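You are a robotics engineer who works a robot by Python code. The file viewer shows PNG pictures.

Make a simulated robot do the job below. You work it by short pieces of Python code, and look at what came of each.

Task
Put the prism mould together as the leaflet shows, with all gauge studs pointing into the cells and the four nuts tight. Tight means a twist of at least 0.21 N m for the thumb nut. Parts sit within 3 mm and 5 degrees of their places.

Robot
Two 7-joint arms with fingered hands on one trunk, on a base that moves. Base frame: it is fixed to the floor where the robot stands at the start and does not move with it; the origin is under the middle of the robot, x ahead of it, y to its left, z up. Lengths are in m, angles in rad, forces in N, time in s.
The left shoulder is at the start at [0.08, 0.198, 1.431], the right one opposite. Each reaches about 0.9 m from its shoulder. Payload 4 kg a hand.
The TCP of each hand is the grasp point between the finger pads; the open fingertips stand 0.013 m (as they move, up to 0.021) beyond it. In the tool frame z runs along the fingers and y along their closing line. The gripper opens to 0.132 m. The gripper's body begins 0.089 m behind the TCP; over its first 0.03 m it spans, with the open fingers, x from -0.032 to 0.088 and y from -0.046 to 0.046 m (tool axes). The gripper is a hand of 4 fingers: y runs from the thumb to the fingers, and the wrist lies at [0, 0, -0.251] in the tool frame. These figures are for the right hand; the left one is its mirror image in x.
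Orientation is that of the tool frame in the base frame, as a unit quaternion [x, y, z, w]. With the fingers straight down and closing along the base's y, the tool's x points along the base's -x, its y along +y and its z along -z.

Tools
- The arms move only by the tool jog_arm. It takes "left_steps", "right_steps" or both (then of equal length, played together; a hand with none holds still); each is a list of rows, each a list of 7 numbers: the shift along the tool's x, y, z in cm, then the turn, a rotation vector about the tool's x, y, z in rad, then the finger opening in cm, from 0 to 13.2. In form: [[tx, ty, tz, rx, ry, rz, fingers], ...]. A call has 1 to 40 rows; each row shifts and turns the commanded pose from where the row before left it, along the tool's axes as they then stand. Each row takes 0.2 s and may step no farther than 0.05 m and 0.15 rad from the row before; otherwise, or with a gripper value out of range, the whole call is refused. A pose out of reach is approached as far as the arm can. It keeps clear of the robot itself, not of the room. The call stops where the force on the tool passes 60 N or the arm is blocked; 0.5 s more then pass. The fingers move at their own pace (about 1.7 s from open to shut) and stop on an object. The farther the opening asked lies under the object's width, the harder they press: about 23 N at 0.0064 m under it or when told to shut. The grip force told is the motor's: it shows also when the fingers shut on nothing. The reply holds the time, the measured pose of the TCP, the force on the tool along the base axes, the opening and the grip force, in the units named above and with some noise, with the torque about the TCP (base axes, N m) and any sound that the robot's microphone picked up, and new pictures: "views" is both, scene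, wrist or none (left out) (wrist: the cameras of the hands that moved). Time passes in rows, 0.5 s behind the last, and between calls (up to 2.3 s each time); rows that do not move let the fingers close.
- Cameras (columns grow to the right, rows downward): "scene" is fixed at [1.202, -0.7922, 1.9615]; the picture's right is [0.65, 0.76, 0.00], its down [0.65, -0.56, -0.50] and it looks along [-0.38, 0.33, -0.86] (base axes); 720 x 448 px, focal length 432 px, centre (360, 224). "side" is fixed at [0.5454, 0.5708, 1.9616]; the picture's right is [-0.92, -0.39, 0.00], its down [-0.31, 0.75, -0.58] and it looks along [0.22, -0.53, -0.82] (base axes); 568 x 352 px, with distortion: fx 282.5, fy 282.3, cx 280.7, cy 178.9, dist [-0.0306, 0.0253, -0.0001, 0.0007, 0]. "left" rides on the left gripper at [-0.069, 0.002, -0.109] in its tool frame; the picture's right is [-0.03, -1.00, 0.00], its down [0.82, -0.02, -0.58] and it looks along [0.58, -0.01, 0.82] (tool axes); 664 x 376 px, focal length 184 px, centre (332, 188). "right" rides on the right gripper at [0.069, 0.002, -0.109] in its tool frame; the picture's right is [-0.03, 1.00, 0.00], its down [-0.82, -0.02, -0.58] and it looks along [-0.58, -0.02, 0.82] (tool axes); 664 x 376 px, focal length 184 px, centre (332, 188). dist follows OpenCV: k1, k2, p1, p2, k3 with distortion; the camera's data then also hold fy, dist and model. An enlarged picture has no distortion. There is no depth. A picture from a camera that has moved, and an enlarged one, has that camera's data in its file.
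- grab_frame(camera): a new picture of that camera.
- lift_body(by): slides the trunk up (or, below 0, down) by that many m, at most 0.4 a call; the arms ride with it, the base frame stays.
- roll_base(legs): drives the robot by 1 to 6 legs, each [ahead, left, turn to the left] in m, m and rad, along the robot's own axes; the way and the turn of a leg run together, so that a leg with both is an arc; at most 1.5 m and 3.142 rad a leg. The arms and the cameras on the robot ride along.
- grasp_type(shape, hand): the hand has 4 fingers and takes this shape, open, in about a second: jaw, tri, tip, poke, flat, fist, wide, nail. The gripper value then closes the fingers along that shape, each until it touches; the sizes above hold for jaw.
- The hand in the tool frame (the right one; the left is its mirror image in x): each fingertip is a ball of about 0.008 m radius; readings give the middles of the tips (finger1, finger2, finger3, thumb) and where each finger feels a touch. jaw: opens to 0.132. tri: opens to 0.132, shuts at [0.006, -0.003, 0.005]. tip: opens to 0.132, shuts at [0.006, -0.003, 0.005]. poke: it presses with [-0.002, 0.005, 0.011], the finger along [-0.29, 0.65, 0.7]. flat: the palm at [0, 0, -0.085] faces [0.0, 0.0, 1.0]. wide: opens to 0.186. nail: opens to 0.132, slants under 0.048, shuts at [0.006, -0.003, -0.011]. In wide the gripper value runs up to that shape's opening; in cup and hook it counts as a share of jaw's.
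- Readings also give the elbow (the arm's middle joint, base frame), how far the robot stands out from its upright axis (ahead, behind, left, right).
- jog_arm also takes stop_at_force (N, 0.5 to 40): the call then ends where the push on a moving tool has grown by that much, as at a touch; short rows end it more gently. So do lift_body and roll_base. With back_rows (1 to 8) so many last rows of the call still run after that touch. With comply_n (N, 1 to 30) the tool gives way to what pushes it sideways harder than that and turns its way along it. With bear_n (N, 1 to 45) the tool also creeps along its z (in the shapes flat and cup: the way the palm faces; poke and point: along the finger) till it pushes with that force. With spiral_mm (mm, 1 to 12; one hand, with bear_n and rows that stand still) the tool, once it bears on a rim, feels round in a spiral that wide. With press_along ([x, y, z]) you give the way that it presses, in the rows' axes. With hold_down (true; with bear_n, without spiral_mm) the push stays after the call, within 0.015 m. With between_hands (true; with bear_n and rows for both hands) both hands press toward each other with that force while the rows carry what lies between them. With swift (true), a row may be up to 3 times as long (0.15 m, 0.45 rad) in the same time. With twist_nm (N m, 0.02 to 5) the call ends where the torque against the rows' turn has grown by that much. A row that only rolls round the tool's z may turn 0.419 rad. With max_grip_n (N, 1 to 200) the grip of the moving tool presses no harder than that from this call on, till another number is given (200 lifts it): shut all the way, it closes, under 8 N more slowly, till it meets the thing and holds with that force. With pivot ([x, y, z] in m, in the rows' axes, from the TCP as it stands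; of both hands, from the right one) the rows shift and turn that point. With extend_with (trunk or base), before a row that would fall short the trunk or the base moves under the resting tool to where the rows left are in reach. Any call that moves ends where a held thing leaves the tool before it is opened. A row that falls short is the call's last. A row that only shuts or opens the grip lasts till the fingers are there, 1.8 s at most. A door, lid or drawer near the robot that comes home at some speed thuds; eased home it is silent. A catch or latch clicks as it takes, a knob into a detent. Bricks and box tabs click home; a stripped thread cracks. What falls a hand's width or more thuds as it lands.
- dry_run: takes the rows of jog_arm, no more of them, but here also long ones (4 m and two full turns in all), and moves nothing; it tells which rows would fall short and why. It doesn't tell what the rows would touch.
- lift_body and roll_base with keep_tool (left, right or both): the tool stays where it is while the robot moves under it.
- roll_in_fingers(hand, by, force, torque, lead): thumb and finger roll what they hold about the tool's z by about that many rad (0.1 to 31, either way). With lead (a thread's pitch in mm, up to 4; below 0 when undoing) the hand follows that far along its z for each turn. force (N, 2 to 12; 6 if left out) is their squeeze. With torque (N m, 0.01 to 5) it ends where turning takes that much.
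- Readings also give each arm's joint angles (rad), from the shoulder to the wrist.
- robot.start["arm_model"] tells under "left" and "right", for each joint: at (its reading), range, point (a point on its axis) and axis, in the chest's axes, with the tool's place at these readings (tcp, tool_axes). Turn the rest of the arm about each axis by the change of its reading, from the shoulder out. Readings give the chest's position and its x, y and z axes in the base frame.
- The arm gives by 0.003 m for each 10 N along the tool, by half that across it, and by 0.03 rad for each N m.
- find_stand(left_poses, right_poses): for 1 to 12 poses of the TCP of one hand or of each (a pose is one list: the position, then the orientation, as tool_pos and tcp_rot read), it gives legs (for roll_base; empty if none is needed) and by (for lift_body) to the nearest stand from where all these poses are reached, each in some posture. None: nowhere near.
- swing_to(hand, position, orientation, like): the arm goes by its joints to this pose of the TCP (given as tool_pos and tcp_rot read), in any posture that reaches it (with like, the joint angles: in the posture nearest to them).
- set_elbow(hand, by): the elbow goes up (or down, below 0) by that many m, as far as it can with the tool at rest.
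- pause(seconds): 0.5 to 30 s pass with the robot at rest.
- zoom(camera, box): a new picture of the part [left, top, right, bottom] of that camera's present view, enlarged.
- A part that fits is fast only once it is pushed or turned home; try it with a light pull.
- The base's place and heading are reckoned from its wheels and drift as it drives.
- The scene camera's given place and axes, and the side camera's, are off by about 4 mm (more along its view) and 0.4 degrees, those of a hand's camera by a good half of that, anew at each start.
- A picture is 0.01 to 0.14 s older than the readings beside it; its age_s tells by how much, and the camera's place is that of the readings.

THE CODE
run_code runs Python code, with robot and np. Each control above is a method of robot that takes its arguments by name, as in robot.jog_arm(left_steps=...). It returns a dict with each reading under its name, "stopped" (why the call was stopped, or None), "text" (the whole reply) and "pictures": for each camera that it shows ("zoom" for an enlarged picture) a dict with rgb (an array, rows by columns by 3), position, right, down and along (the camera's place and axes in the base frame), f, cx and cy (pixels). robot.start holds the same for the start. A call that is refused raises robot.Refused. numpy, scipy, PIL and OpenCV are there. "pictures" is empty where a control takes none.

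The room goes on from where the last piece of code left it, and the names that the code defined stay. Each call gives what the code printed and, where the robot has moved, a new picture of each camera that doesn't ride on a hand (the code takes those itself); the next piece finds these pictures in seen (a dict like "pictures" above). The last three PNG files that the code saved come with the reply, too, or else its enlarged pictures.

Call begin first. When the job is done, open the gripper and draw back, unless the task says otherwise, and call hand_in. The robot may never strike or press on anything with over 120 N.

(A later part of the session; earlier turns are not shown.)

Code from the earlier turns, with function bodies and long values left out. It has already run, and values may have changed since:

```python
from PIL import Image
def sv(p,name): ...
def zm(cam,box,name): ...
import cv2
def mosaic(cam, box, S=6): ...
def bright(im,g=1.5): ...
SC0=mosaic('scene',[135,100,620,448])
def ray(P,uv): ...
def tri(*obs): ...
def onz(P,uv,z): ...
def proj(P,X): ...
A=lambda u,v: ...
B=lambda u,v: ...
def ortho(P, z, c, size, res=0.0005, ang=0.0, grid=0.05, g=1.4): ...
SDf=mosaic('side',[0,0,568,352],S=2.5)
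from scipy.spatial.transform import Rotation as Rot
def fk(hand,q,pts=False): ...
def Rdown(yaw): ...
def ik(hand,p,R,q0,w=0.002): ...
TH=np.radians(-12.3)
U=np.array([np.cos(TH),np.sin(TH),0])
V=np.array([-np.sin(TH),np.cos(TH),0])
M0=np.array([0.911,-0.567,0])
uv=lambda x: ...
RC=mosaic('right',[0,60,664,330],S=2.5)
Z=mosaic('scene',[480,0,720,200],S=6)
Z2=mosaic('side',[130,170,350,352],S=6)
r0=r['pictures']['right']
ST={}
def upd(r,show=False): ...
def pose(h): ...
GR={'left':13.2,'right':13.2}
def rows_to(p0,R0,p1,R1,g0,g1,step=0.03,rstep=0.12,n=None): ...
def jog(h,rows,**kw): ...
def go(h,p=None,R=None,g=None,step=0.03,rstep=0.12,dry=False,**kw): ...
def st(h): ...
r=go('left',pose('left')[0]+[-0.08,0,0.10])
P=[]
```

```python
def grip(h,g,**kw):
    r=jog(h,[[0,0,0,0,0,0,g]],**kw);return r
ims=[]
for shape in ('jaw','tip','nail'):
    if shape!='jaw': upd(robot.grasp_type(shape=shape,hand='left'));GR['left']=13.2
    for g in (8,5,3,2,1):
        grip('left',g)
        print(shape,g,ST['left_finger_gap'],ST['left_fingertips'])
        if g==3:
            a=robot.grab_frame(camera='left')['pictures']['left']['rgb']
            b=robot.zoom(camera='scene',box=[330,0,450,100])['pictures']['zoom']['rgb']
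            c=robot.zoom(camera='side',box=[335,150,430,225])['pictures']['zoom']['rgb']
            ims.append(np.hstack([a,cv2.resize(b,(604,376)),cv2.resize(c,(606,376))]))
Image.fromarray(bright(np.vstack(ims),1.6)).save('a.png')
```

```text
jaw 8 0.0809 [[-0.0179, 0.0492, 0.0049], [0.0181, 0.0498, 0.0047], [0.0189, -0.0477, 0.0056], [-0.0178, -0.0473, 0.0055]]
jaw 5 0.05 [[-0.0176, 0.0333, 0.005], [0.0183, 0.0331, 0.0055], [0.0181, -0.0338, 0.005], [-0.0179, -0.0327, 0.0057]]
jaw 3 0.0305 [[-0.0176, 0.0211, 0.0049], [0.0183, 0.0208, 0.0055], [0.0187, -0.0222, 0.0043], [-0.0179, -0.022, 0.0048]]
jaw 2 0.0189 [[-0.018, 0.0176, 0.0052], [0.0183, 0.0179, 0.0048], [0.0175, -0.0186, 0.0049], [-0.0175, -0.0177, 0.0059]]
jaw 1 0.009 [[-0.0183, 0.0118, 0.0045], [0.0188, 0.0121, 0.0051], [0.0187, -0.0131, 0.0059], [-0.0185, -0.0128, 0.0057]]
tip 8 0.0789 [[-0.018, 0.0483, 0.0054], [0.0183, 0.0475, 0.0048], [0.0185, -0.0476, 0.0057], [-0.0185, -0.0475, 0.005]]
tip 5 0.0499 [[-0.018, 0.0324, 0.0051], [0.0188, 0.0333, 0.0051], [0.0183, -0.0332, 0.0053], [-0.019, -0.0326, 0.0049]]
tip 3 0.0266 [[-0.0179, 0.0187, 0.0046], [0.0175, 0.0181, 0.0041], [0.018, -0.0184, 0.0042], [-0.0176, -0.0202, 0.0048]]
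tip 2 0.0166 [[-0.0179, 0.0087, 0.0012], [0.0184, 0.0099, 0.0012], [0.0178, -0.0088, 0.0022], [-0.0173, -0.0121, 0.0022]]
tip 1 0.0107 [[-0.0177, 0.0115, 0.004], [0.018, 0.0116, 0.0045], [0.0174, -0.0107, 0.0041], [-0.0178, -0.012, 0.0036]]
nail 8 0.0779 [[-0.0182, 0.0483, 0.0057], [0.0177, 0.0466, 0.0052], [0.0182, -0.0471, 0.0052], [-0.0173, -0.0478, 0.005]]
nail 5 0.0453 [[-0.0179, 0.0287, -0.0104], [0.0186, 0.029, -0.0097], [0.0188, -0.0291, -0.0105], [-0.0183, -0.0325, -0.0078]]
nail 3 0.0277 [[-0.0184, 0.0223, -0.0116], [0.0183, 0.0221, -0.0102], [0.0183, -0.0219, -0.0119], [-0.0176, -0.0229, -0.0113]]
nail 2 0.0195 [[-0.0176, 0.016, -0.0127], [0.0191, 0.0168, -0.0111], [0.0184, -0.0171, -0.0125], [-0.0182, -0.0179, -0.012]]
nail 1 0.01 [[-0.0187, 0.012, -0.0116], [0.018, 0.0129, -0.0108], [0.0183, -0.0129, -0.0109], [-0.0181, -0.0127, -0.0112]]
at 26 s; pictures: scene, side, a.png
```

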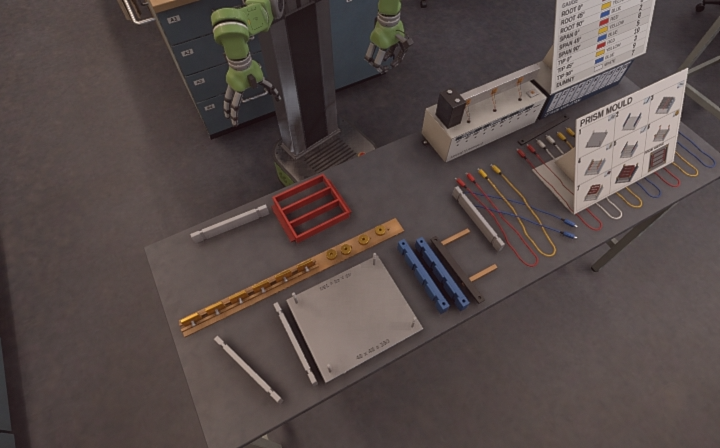

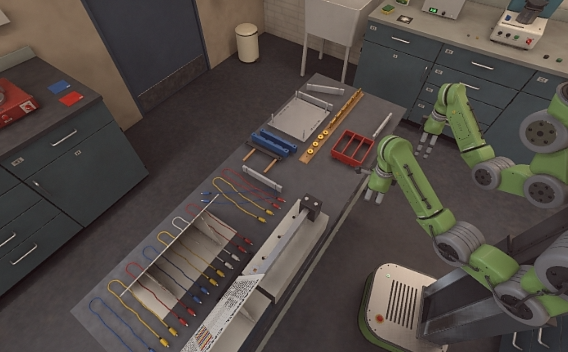

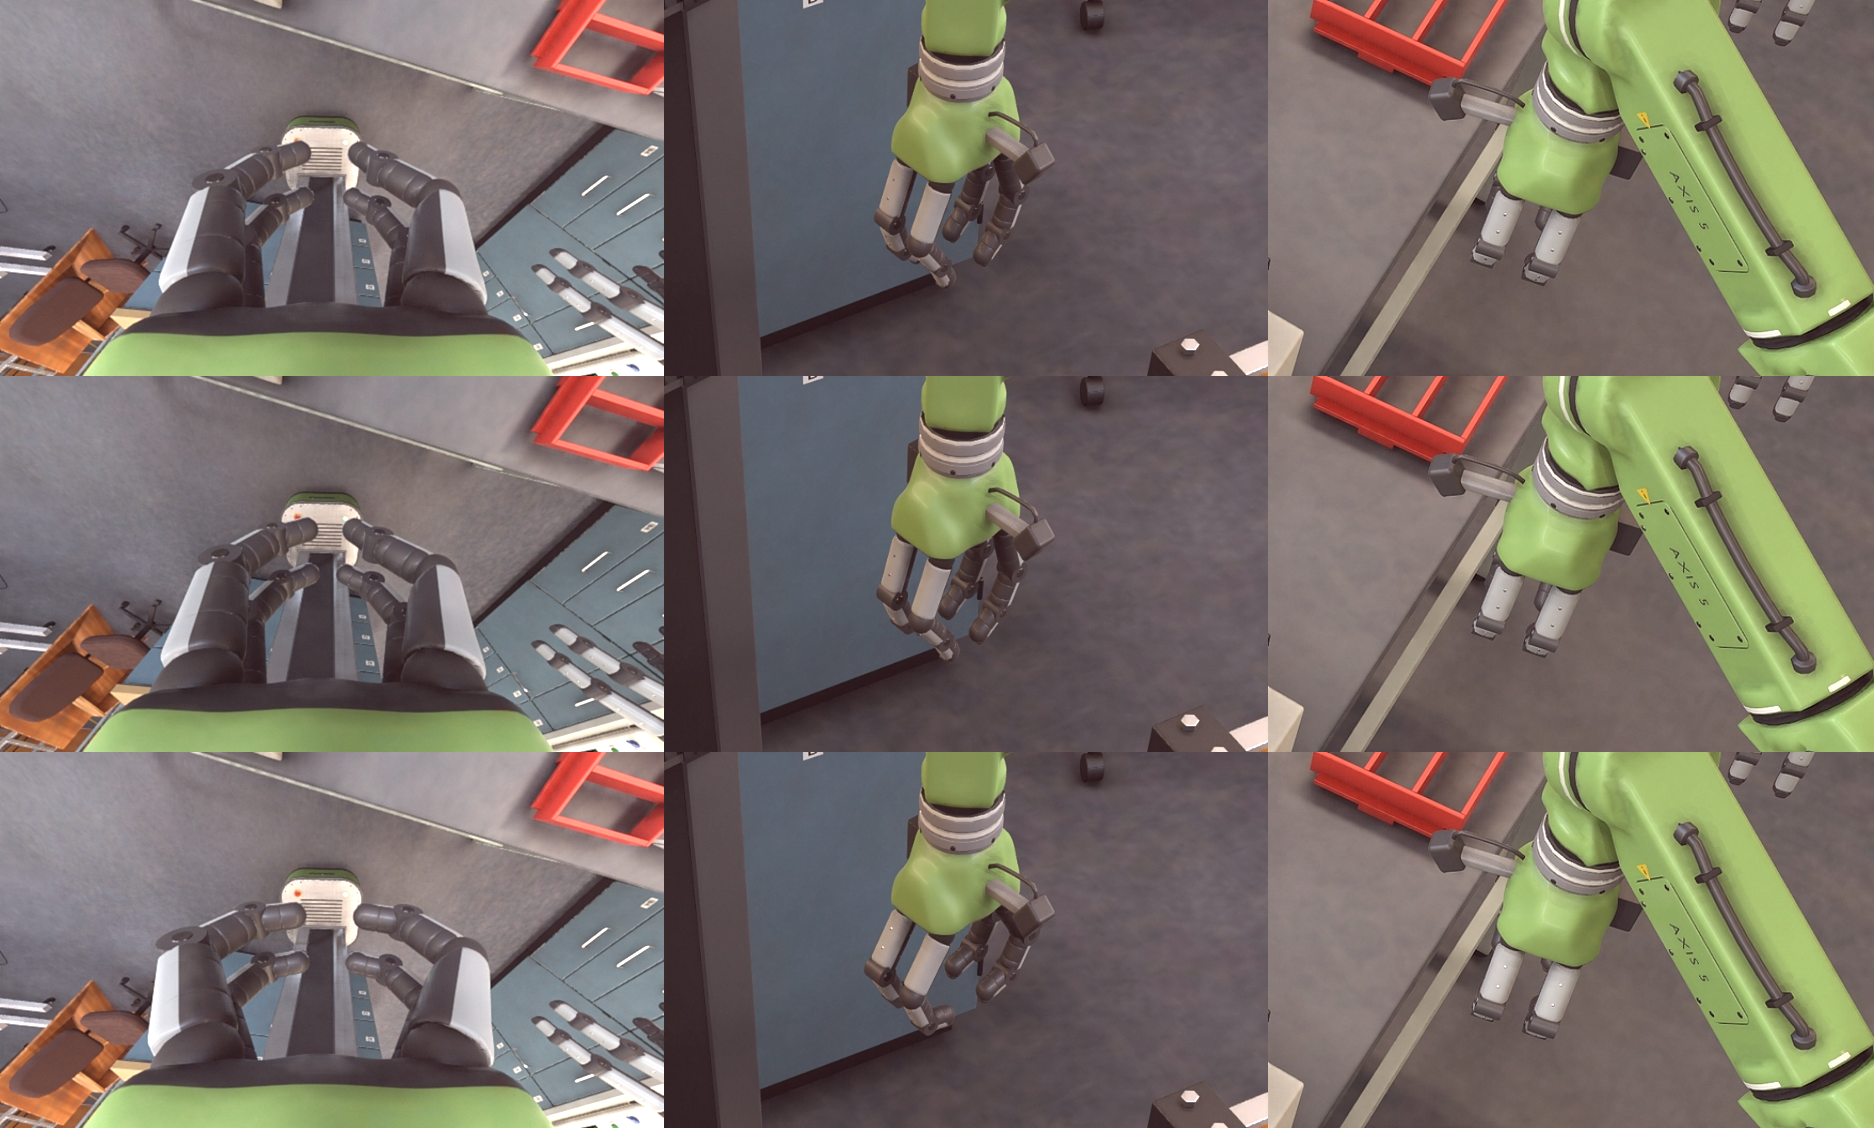

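```python
def planeview(P,o,e1,e2,size,res=0.0003,grid=0.01,g=1.6):
    # e1 -> right, e2 -> down ; size=((a0,a1),(b0,b1))
    a=np.arange(size[0][0],size[0][1],res)+res/2;b=np.arange(size[1][0],size[1][1],res)+res/2
    aa,bb=np.meshgrid(a,b)
    X=o+aa[...,None]*e1+bb[...,None]*e2
    w=proj(P,X).astype(np.float32)
    im=bright(cv2.remap(P['rgb'],w[...,0]-0.5,w[...,1]-0.5,cv2.INTER_CUBIC),g).copy()
    if grid:
        for v in np.arange(np.ceil(size[0][0]/grid)*grid,size[0][1]-1e-9,grid):
            c=int((v-size[0][0])/res);im[::4,c]=(0,255,255);cv2.putText(im,'%d'%round(v*1000),(c+1,10),0,0.35,(255,255,0),1)
        for v in np.arange(np.ceil(size[1][0]/grid)*grid,size[1][1]-1e-9,grid):
            c=int((v-size[1][0])/res);im[c,::4]=(0,255,255);cv2.putText(im,'%d'%round(v*1000),(1,c-1),0,0.35,(255,255,0),1)
    return im
rowsI=[]
for shape in ('jaw','tip','nail'):
    upd(robot.grasp_type(shape=shape,hand='left'));GR['left']=13.2
    ims=[]
    for g in (5,3,1):
        grip('left',g);upd(robot.pause(seconds=1.0))
        print(shape,g,ST['left_finger_gap'],ST['left_fingertips'])
        P=robot.grab_frame(camera='left')['pictures']['left'];p,R=pose('left')
        ims.append(planeview(P,p-0.018*R[:,0],R[:,1],R[:,2],((-0.085,0.085),(-0.09,0.03))))
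    rowsI.append(np.hstack(ims))
Image.fromarray(np.vstack(rowsI)).save('a.png')
```

```text
jaw 5 0.0499 [[-0.0174, 0.0329, 0.005], [0.0177, 0.0327, 0.0051], [0.0175, -0.0332, 0.005], [-0.017, -0.0338, 0.0056]]
jaw 3 0.03 [[-0.0175, 0.0231, 0.0046], [0.0175, 0.0225, 0.0049], [0.0182, -0.0224, 0.0054], [-0.0182, -0.0233, 0.0047]]
jaw 1 0.0101 [[-0.0179, 0.0119, 0.0053], [0.0177, 0.0132, 0.0055], [0.0171, -0.0136, 0.0049], [-0.0182, -0.0129, 0.0048]]
tip 5 0.0495 [[-0.0183, 0.0332, 0.005], [0.0177, 0.0336, 0.0056], [0.0175, -0.0319, 0.005], [-0.017, -0.032, 0.0048]]
tip 3 0.0302 [[-0.0183, 0.0235, 0.0055], [0.0187, 0.0231, 0.0057], [0.0187, -0.0228, 0.005], [-0.0176, -0.0224, 0.0052]]
tip 1 0.0094 [[-0.0173, 0.0125, 0.0048], [0.0183, 0.0128, 0.0043], [0.0177, -0.0136, 0.005], [-0.0173, -0.0131, 0.0052]]
nail 5 0.0499 [[-0.0175, 0.033, -0.0089], [0.0184, 0.0335, -0.0095], [0.0182, -0.0328, -0.0086], [-0.0177, -0.0318, -0.0093]]
nail 3 0.0288 [[-0.0182, 0.0226, -0.0104], [0.0178, 0.0235, -0.0104], [0.0185, -0.0231, -0.0114], [-0.018, -0.023, -0.0109]]
nail 1 0.0091 [[-0.018, 0.0124, -0.0109], [0.0184, 0.0132, -0.0112], [0.018, -0.0141, -0.0107], [-0.0187, -0.0128, -0.0107]]
at 53 s; pictures: scene, side, a.png
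```

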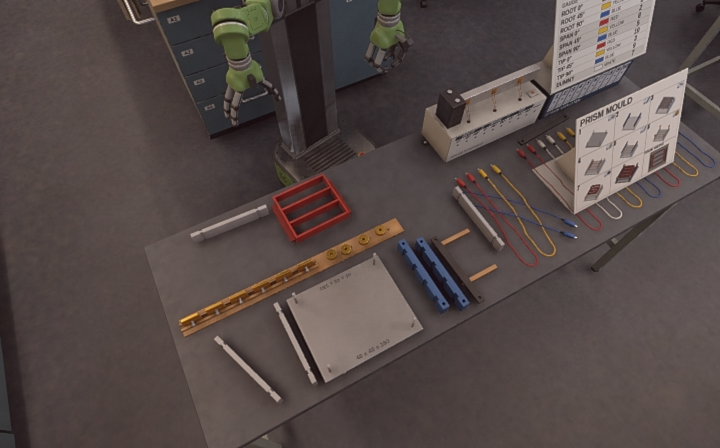

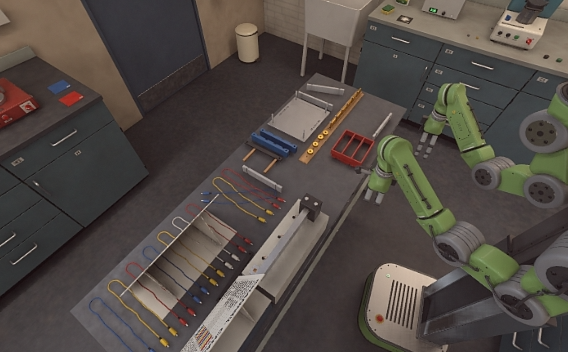

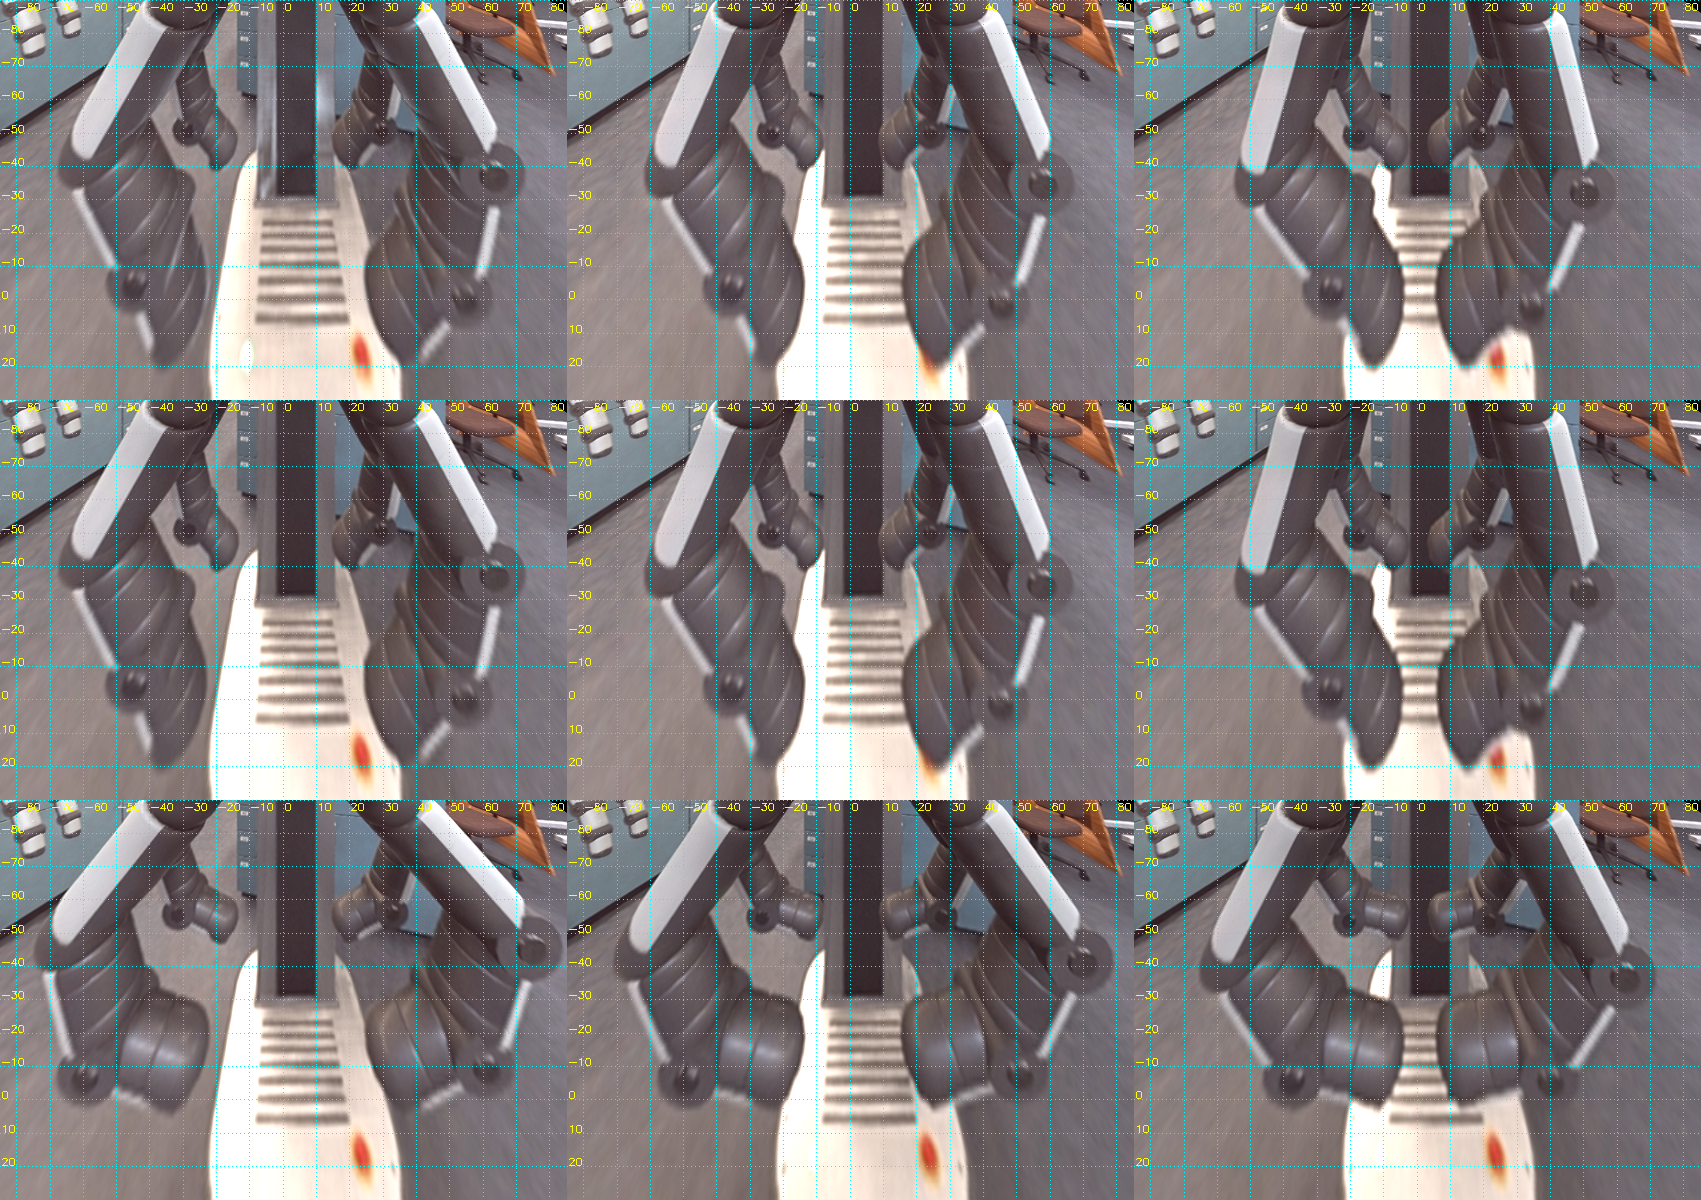

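```python
r=upd(robot.grasp_type(shape='poke',hand='left'));GR['left']=13.2
upd(robot.pause(seconds=1))
print(ST['left_fingertips'],ST['left_finger_gap'])
a=robot.grab_frame(camera='left')['pictures']['left']['rgb']
b=robot.zoom(camera='scene',box=[330,0,450,100])['pictures']['zoom']['rgb']
c=robot.zoom(camera='side',box=[335,150,430,225])['pictures']['zoom']['rgb']
Image.fromarray(bright(np.hstack([a,cv2.resize(b,(604,376)),cv2.resize(c,(606,376))]),1.6)).save('a.png')
r=upd(robot.roll_base(legs=[[0,0,float(TH)],[0.275,0,0]]),True)
```

```text
[[-0.0178, 0.0112, -0.0332], [0.0181, 0.0114, -0.0324], [0.0176, -0.0111, -0.0334], [0.0003, -0.0006, 0.0061]] 0.0002
t: 58.2
left_tool_pos: [0.694, -0.2026, 1.0865]
left_tcp_rot: [0.11, 0.994, 0.001, -0.002]
left_ft_force: [0.4, 0.1, 0.1]
left_wrist_torque: [-0.02, 0.07, 0.02]
left_finger_gap: 0.0002
left_finger_force: 0.1
left_shape: poke
left_fingertips: [[-0.0178, 0.0112, -0.0332], [0.0181, 0.0114, -0.0324], [0.0176, -0.0111, -0.0334], [0.0003, -0.0006, 0.0061]]
left_joint angles: [-0.592, -0.103, 1.25, 0.92, 1.822, 2.885, -2.297]
left_elbow: [0.4941, 0.0043, 1.2272]
right_tool_pos: [0.465, -0.5377, 1.0549]
right_tcp_rot: [0.109, 0.994, 0.001, -0.001]
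right_ft_force: [-0.4, 0.8, -0.1]
right_wrist_torque: [0.01, 0.03, 0.0]
right_finger_gap: 0.1319
right_finger_force: 0.1
right_shape: jaw
right_fingertips: [[0.0188, 0.074, 0.0047], [-0.0185, 0.0747, 0.0055], [-0.0176, -0.0737, 0.0046], [0.0178, -0.074, 0.0046]]
right_joint angles: [0.819, -0.724, 1.414, 1.367, 1.866, 2.843, -0.525]
right_elbow: [0.3134, -0.2883, 1.1983]
trunk travel left (down, up): [-0.84, 0.0]
robot x, y, heading: [0.2673, -0.0601, -0.22]
stands out: [0.543, 0.275, 0.291, 0.508]
chest position: [0.2735, -0.0614, 1.4303]
chest axes: [[0.976, -0.2176, -0.0054], [0.2177, 0.976, 0.0009], [0.0051, -0.0021, 1.0]]
at 58 s; pictures: scene, side, a.png
```

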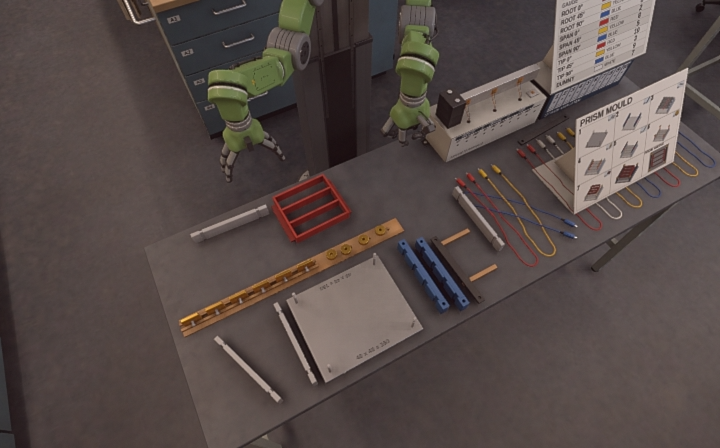

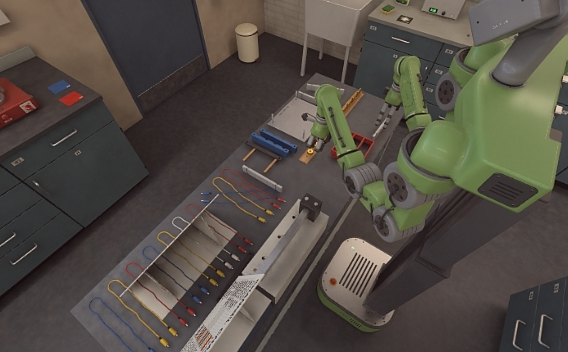

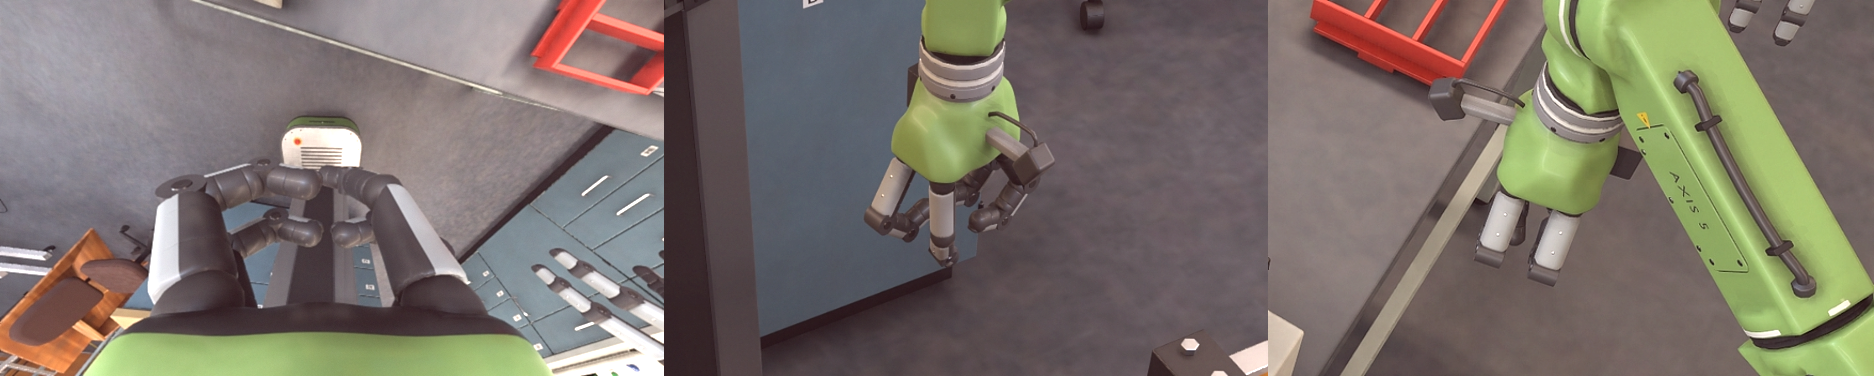

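```python
W=lambda u,v,z:M0+u*U+v*V+np.array([0,0,z])
def chest():
    return np.array(ST['chest position']),np.array(ST['chest axes']).T
def ikw(h,p,R,q0=None):
    c,C=chest();q0=np.array(ST[h+'_joint angles']) if q0 is None else q0
    q,e=ik(h,C.T@(p-c),C.T@R,q0);P=fk(h,q,True)[2]@C.T+c
    return q,e,P
def armpts(h):
    c,C=chest();return fk(h,ST[h+'_joint angles'],True)[2]@C.T+c
c,C=chest();print(C@fk('left',ST['left_joint angles'])[0]+c,pose('left')[0])
Rt=Rot.from_rotvec(V*np.radians(8)).as_matrix()@Rdown(TH);print(Rt[:,2]@U)
q=None
for w in [(-0.22,0.42,0.98),(-0.22,0.55,0.95),(-0.22,0.77,0.95),(-0.261,0.773,0.872),(-0.266,0.55,0.872),(-0.266,0.32,0.872)]:
    q,e,P=ikw('left',W(*w),Rt,q);print(w,q,round(e,4));print(np.array([uv(x) for x in P[2:7]]).round(3).tolist())
go('left',W(-0.22,0.40,0.98),Rt);st('left');print(np.array([uv(x) for x in armpts('left')]))
sv(robot.grab_frame(camera='left')['pictures']['left'],'a.png')
```

```text
[ 0.6918 -0.1999  1.088 ] [ 0.694  -0.2026  1.0865]
-0.13917310096006544
(-0.22, 0.42, 0.98) [-0.2801  0.1426  0.8171  0.8376  2.1995  2.4977 -2.2569] 0.0
[[-0.63, 0.55, 1.264], [-0.478, 0.506, 1.196], [-0.379, 0.477, 1.183], [-0.185, 0.42, 1.229], [-0.195, 0.42, 1.16]]
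(-0.22, 0.55, 0.95) [-0.0102  0.0521  0.8298  0.8619  2.2315  2.4028 -2.4674] 0.0
[[-0.644, 0.557, 1.262], [-0.492, 0.555, 1.183], [-0.39, 0.553, 1.164], [-0.185, 0.55, 1.199], [-0.195, 0.55, 1.13]]
(-0.22, 0.77, 0.95) [ 0.4318  0.2815  0.7116  0.6733  2.2794  2.2442 -2.8113] 0.0
[[-0.61, 0.576, 1.269], [-0.465, 0.643, 1.207], [-0.373, 0.684, 1.18], [-0.185, 0.77, 1.199], [-0.195, 0.77, 1.13]]
(-0.261, 0.773, 0.872) [ 0.4728  0.1877  0.5974  0.7416  2.4061  2.0227 -2.7139] 0.0
[[-0.625, 0.571, 1.265], [-0.496, 0.636, 1.171], [-0.411, 0.679, 1.131], [-0.226, 0.773, 1.121], [-0.236, 0.773, 1.052]]
(-0.266, 0.55, 0.872) [-0.0117 -0.0644  0.6841  0.989   2.3849  2.1707 -2.3129] 0.0
[[-0.664, 0.557, 1.263], [-0.537, 0.555, 1.146], [-0.438, 0.553, 1.114], [-0.231, 0.55, 1.121], [-0.241, 0.55, 1.052]]
(-0.266, 0.32, 0.872) [-0.5065  0.2527  0.4685  0.827   2.5188  2.0508 -1.7464] 0.0
[[-0.616, 0.536, 1.267], [-0.496, 0.469, 1.165], [-0.412, 0.422, 1.126], [-0.231, 0.32, 1.121], [-0.241, 0.32, 1.052]]
left p [ 0.7797 -0.1286  0.9817] uv [-0.2217  0.4004] yaw -12.31 z [-0.1373  0.0289 -0.9901] F [0.1, 0.2, 0.1] T [-0.01, -0.02, 0.03] gap 0.0002 0.1 q [-0.316, 0.148, 0.86, 0.757, 2.253, 2.436, -2.175]
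[[-0.6549  0.5577  1.5335]
 [-0.6549  0.5577  1.4335]
 [-0.6316  0.5498  1.2674]
 [-0.4785  0.4989  1.2083]
 [-0.3811  0.4665  1.1918]
 [-0.1878  0.4023  1.2318]
 [-0.1975  0.4022  1.1624]]
at 60 s; pictures: scene, side, a.png
```

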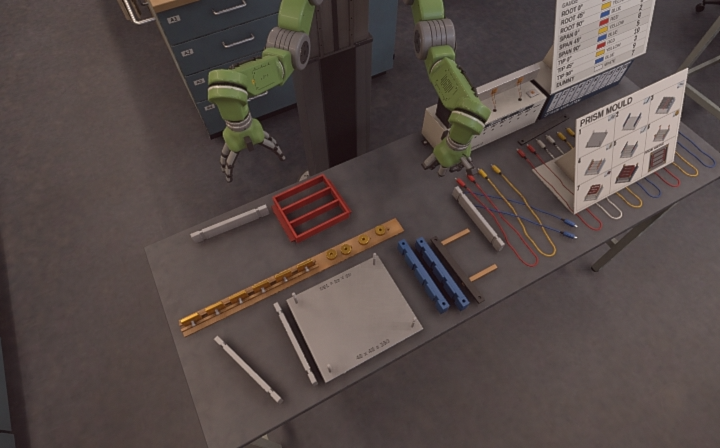

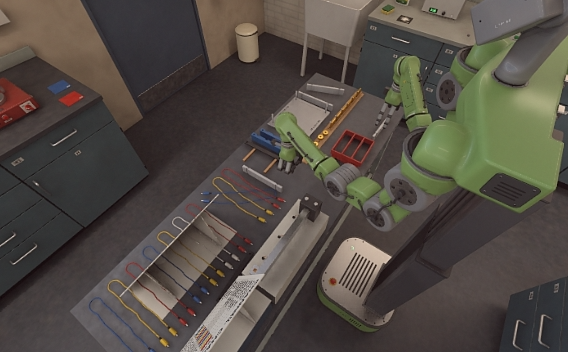

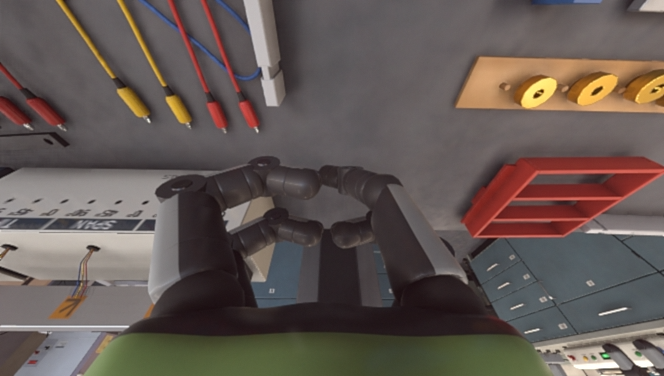

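```python
r=upd(robot.set_elbow(hand='left',by=0.12));print(r['text'][:200]);st('left');print(np.array([uv(x) for x in armpts('left')])[2:])
go('left',W(-0.25,0.36,0.92),Rt);st('left');print(np.array([uv(x) for x in armpts('left')])[2:])
r=upd(robot.set_elbow(hand='left',by=0.12));st('left');print(np.array([uv(x) for x in armpts('left')])[2:])
zm('side',[260,90,460,260],'a.png');zm('scene',[370,0,570,200],'b.png')
```

```text
t: 61.1
left_tool_pos: [0.7796, -0.1289, 0.9816]
left_tcp_rot: [0.106, 0.992, 0.006, -0.069]
left_ft_force: [0.6, 0.2, 0.0]
left_wrist_torque: [0.0, -0.02, -0.01]
left_finger_gap: 0.0002
left_finger_f
left p [ 0.7796 -0.1289  0.9816] uv [-0.2217  0.4001] yaw -12.19 z [-0.1356  0.0265 -0.9904] F [0.6, 0.2, 0.0] T [0.0, -0.02, -0.01] gap 0.0002 0.0 q [-0.316, 0.108, 1.349, 0.063, 2.512, 2.025, -1.923]
[[-0.6387  0.5508  1.2658]
 [-0.4765  0.4969  1.2825]
 [-0.3857  0.4667  1.2416]
 [-0.189   0.4013  1.2311]
 [-0.1986  0.4012  1.1617]]
STOPPED: stopped in row 2 (right hand): the arm was blocked (arm near the robot's body); the commanded pose is now the measured one
left p [ 0.7782 -0.1322  0.9776] uv [-0.2224  0.3965] yaw -12.42 z [-0.1333  0.0286 -0.9907] F [0.1, 0.2, -0.1] T [-0.01, -0.02, 0.01] gap 0.0002 0.1 q [-0.325, 0.105, 1.333, 0.086, 2.512, 2.028, -1.916]
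[[-0.64    0.5503  1.2639]
 [-0.478   0.4948  1.2774]
 [-0.3874  0.4638  1.2369]
 [-0.1912  0.3966  1.2272]
 [-0.2007  0.3964  1.1579]]
left p [ 0.7784 -0.1319  0.9774] uv [-0.2222  0.3969] yaw -12.42 z [-0.1333  0.0286 -0.9907] F [0.7, -0.7, -0.4] T [0.04, 0.01, -0.02] gap 0.0002 0.0 q [-0.323, 0.105, 1.332, 0.086, 2.512, 2.028, -1.918]
[[-0.6401  0.5502  1.2639]
 [-0.4779  0.4951  1.2773]
 [-0.3873  0.4642  1.2367]
 [-0.191   0.3975  1.2268]
 [-0.2005  0.3972  1.1575]]
at 62 s; pictures: scene, side, a.png, b.png
```

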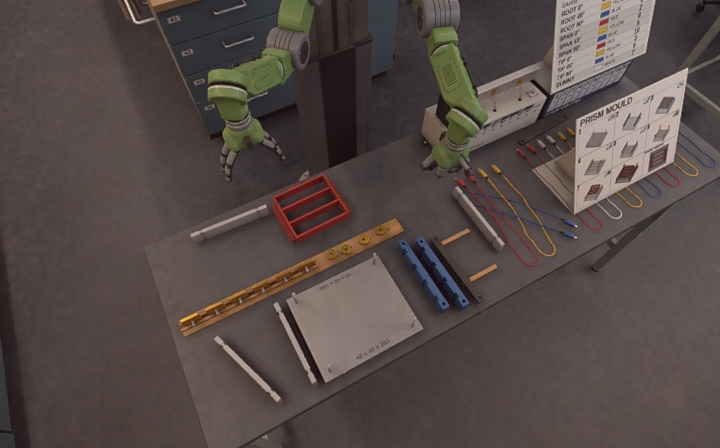

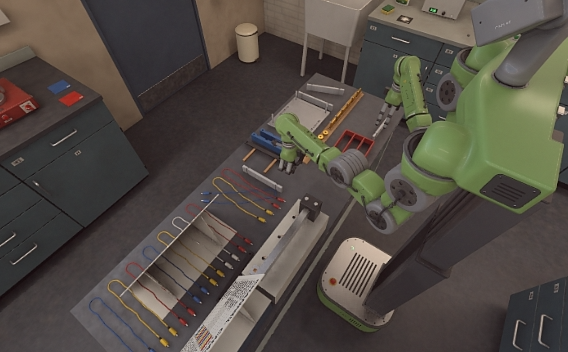

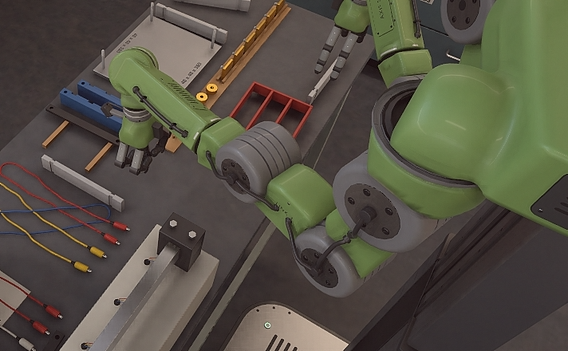

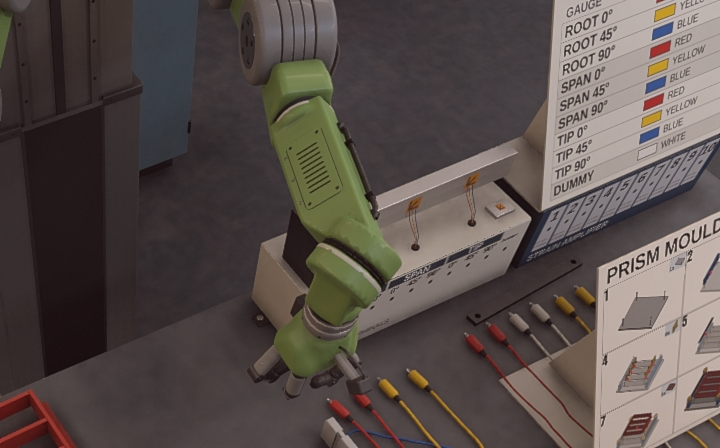

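```python
go('right',W(-0.33,0.02,1.03),Rdown(TH));st('right');print(np.array([uv(x) for x in armpts('right')])[2:])
go('left',W(-0.25,0.36,0.92),Rt);st('left');print(np.array([uv(x) for x in armpts('left')])[2:])
r=upd(robot.set_elbow(hand='left',by=0.12));st('left');print(np.array([uv(x) for x in armpts('left')])[2:],ST['chest position'])
```

```text
right p [ 0.5916 -0.4778  1.0288] uv [-0.3311  0.0191] yaw -12.52 z [ 0.0002  0.002  -1.    ] F [0.8, 0.7, 0.6] T [-0.02, 0.02, 0.0] gap 0.1319 0.0 q [0.407, -0.538, 1.335, 1.173, 2.087, 2.588, 0.11]
[[-0.7364  0.1967  1.2896]
 [-0.6034  0.1385  1.1979]
 [-0.508   0.0969  1.2026]
 [-0.3328  0.0204  1.2832]
 [-0.3327  0.0203  1.2132]]
left p [ 0.7422 -0.1637  0.9186] uv [-0.2508  0.3581] yaw -12.20 z [-0.1352  0.0305 -0.9904] F [-0.3, -0.5, 0.2] T [-0.01, 0.01, 0.02] gap 0.0002 0.1 q [-0.419, 0.059, 1.196, 0.223, 2.559, 1.958, -1.787]
[[-0.6465  0.5526  1.2513]
 [-0.4908  0.4824  1.2334]
 [-0.4052  0.4438  1.1885]
 [-0.2168  0.3588  1.1693]
 [-0.2265  0.3588  1.0999]]
left p [ 0.7439 -0.1635  0.9178] uv [-0.2492  0.3586] yaw -12.20 z [-0.1334  0.0283 -0.9907] F [-0.2, 0.6, 0.7] T [0.03, 0.0, 0.03] gap 0.0002 0.0 q [-0.417, 0.079, 1.201, 0.15, 2.597, 1.885, -1.756]
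[[-0.6435  0.5522  1.2595]
 [-0.4873  0.482   1.2459]
 [-0.4038  0.4445  1.1965]
 [-0.2163  0.3604  1.1674]
 [-0.2257  0.3601  1.098 ]] [0.2704, -0.0601, 1.4268]
at 66 s; pictures: scene, side
```

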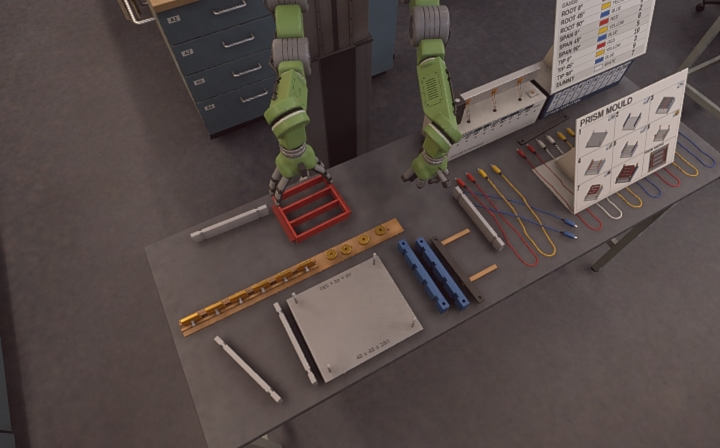

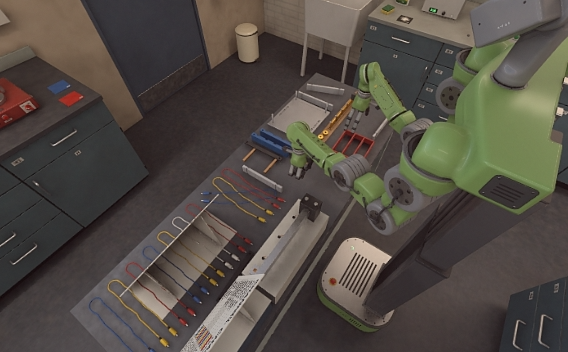

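```python
go('left',W(-0.25,0.36,0.88),Rt)
r=go('left',W(-0.25,0.36,0.855),Rt,step=0.002,stop_at_force=3);print(r['text'][:900]);st('left')
p,R=pose('left');tip=p+R@np.array(ST['left_fingertips'][3]);print('ball',tip,tip[2]-0.008)
print(np.array([uv(x) for x in armpts('left')])[2:])
zm('side',[260,110,400,220],'a.png')
S1=mosaic('scene',[385,130,500,205]);Image.fromarray(bright(S1['rgb'])).save('b.png');print(proj(S1,tip))
go('left',W(-0.24,0.40,0.93),Rt)
```

```text
STOPPED: stopped in row 11 (left hand): the force on the tool changed by as much as was asked; the commanded pose now lies on the row's line, as far along as the tool got
t: 70.0
left_tool_pos: [0.7433, -0.1622, 0.8658]
left_tcp_rot: [0.107, 0.992, 0.008, -0.07]
left_ft_force: [-0.4, 0.4, 1.2]
left_wrist_torque: [-0.03, 0.01, 0.05]
left_finger_gap: 0.0002
left_finger_force: 0.1
left_shape: poke
left_fingertips: [[-0.0178, 0.0112, -0.0332], [0.0181, 0.0114, -0.0324], [0.0176, -0.0111, -0.0334], [0.0003, 0.0001, 0.0042]]
left_touch: [-, -, -, [-0.001, 0.0001, 0.0159]]
left_joint angles: [-0.414, 0.122, 1.0, 0.264, 2.621, 1.833, -1.737]
left_elbow: [0.5374, 0.0091, 1.2079]
right_tool_pos: [0.5915, -0.4771, 1.0296]
right_tcp_rot: [0.109, 0.994, 0.001, 0.0]
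right_ft_force: [-0.8, -0.4, -0.1]
right_wrist_torque: [-0.01, 0.02, 0.01]
right_finger_gap: 0.1319
right_finger_force: 0.1
right_shape: jaw
right_fingertips: [[0.0188, 0.074, 0.0047], [-0.0185, 0.0747, 0.0055], [-0.0176, -0.0737, 0.0046], [0.0178, -0.074, 0.0046]]
right_joint angles: [0.407, -0.588, 1.473,
left p [ 0.7433 -0.1622  0.8658] uv [-0.2501  0.3598] yaw -12.32 z [-0.1371  0.0308 -0.9901] F [-0.4, 0.4, 1.2] T [-0.03, 0.01, 0.05] gap 0.0002 0.1 q [-0.414, 0.122, 1.0, 0.264, 2.621, 1.833, -1.737]
ball [ 0.7425 -0.1619  0.8617] 0.8536839243680764
[[-0.6374  0.5488  1.2473]
 [-0.4848  0.4808  1.2069]
 [-0.4033  0.4445  1.1535]
 [-0.2169  0.3615  1.1154]
 [-0.2267  0.3615  1.0461]]
[195.5459 366.1252]
at 71 s; pictures: scene, side, a.png, b.png
```

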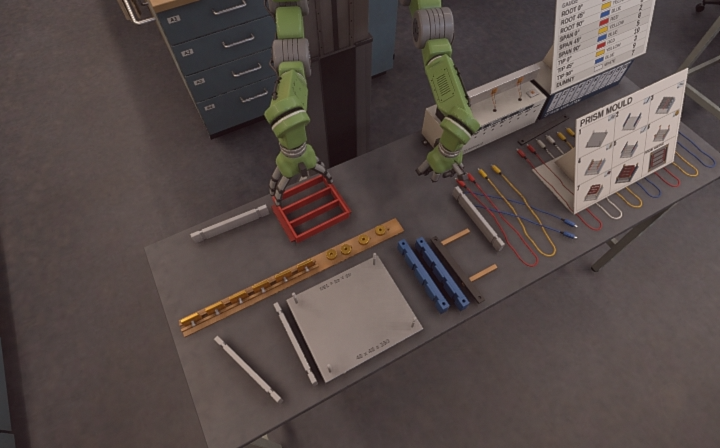

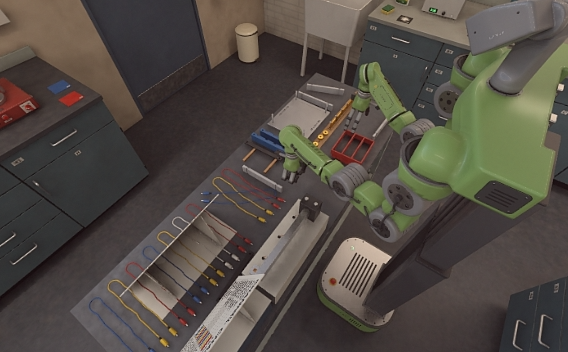

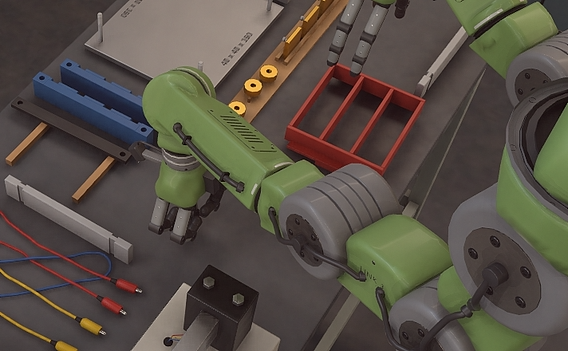

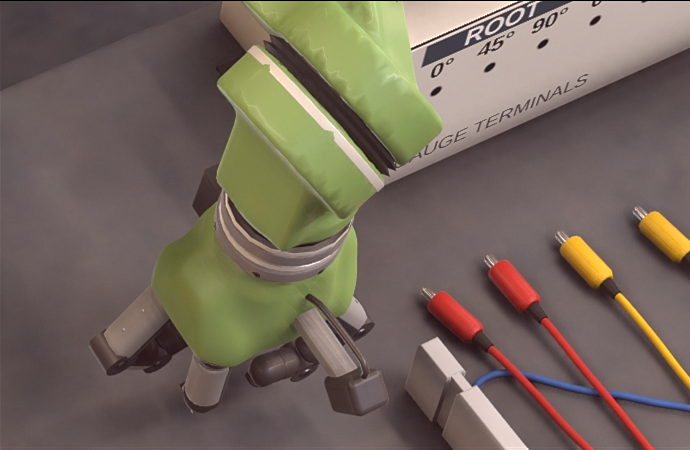

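```python
print('block',uv(onz(SC0,B(478,172),0.962)),uv(onz(SC0,B(558,135),0.962)))
for v in (0.5,0.6,0.7,0.765):
    r=go('left',W(-0.245,v,0.92),Rt,step=0.015,stop_at_force=6)
    print(v,np.array([uv(x) for x in armpts('left')])[3:6].round(3).tolist())
    if r['stopped']: break
st('left')
upd(robot.pause(seconds=0.5))
Lc=mosaic('left',[166,60,498,250],S=4);Image.fromarray(bright(Lc['rgb'],1.8)).save('a.png')
S1=mosaic('scene',[460,40,600,180]);Image.fromarray(bright(S1['rgb'])).save('b.png')
print(proj(Lc,W(-0.2607,0.7731,0.858)))
```

```text
block [-0.3501  0.5193  0.962 ] [-0.3515  0.57    0.962 ]
0.5 [[-0.511, 0.538, 1.221], [-0.416, 0.526, 1.18], [-0.21, 0.501, 1.171]]
0.6 [[-0.515, 0.571, 1.223], [-0.42, 0.581, 1.181], [-0.214, 0.601, 1.17]]
0.7 [[-0.499, 0.609, 1.227], [-0.409, 0.638, 1.184], [-0.212, 0.701, 1.169]]
0.765 [[-0.485, 0.639, 1.231], [-0.4, 0.678, 1.187], [-0.213, 0.766, 1.167]]
left p [0.8337 0.2326 0.9181] uv [-0.2459  0.7648] yaw -12.32 z [-0.1349  0.0326 -0.9903] F [-0.9, -0.6, -0.3] T [0.0, 0.02, -0.02] gap 0.0002 0.1 q [0.443, 0.103, 1.196, 0.18, 2.442, 1.957, -2.646]
[633.3509 355.6902]
at 89 s; pictures: scene, side, a.png, b.png
```

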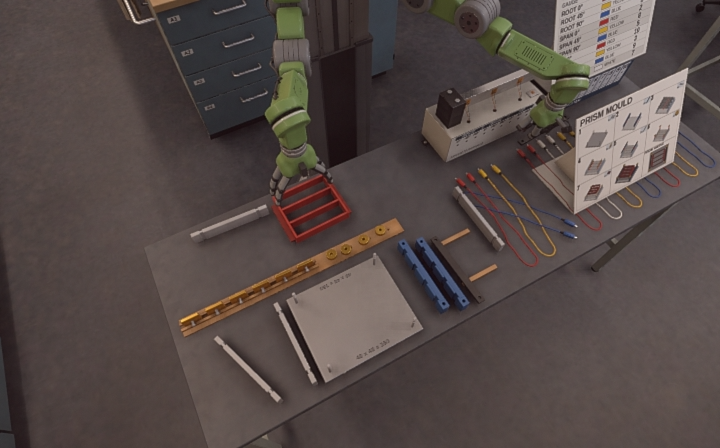

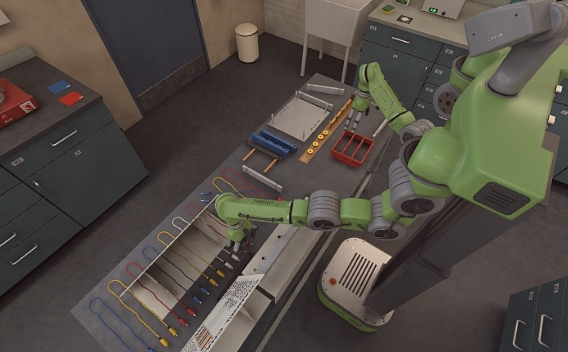

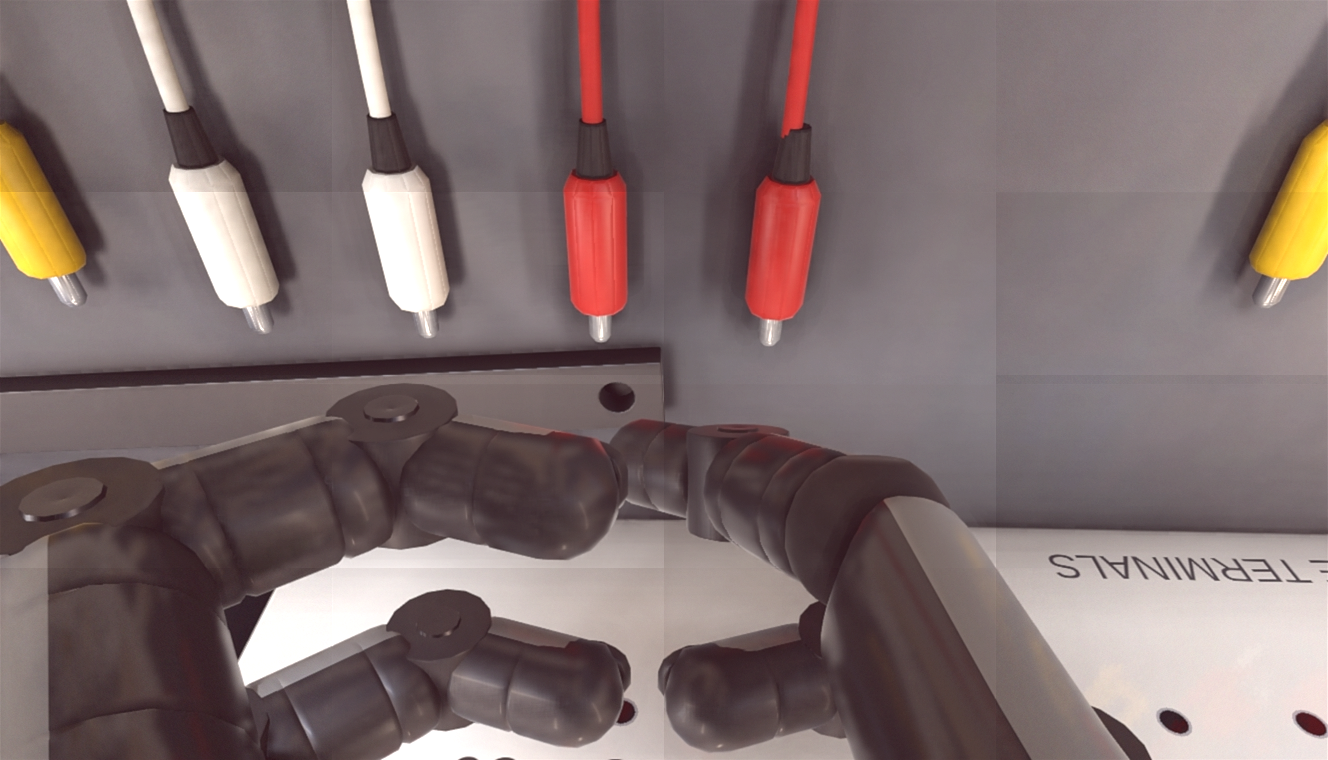

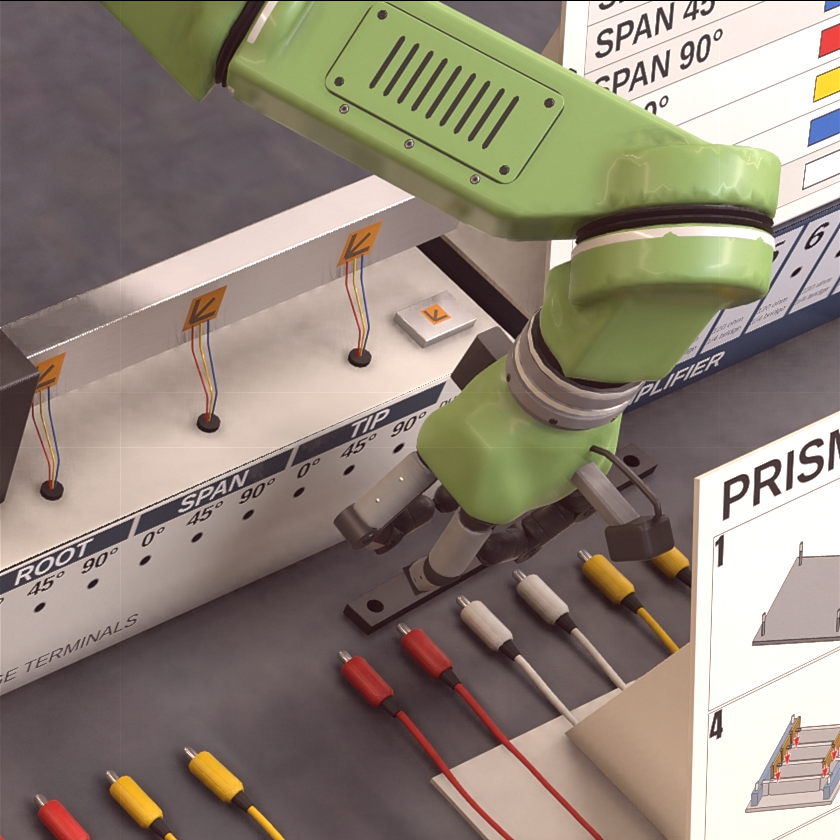

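```python
h=onz(Lc,(616,396),0.858);print('hole',uv(h),'box foot',uv(onz(Lc,(1000,528),0.85)),uv(onz(Lc,(650,520),0.85)),'plug',uv(onz(Lc,(600,341),0.857)))
p,R=pose('left');tip=p+R@np.array([0.0003,-0.0006,0.0061]);print('tip px',proj(Lc,tip))
go('left',h+0.008*U+np.array([0,0,0.035]),Rt,step=0.01,stop_at_force=4);upd(robot.pause(seconds=0.5));st('left')
Lc2=mosaic('left',[249,110,415,204],S=4);Image.fromarray(bright(Lc2['rgb'],1.8)).save('a.png')
S1=mosaic('scene',[480,90,600,164]);Image.fromarray(bright(S1['rgb'])).save('b.png');print(proj(Lc2,h))
```

```text
hole [-0.2728  0.7776  0.858 ] box foot [-0.3248  0.6571  0.85  ] [-0.3248  0.7682  0.85  ] plug [-0.2574  0.7813  0.857 ]
tip px [672.4609 448.4998]
left p [0.8187 0.2493 0.8948] uv [-0.2641  0.7779] yaw -12.32 z [-0.1349  0.0326 -0.9903] F [-0.1, -0.6, 1.0] T [0.03, 0.01, -0.02] gap 0.0002 0.0 q [0.483, 0.059, 1.173, 0.208, 2.468, 1.895, -2.651]
[331.5548 184.4854]
at 91 s; pictures: scene, side, a.png, b.png
```

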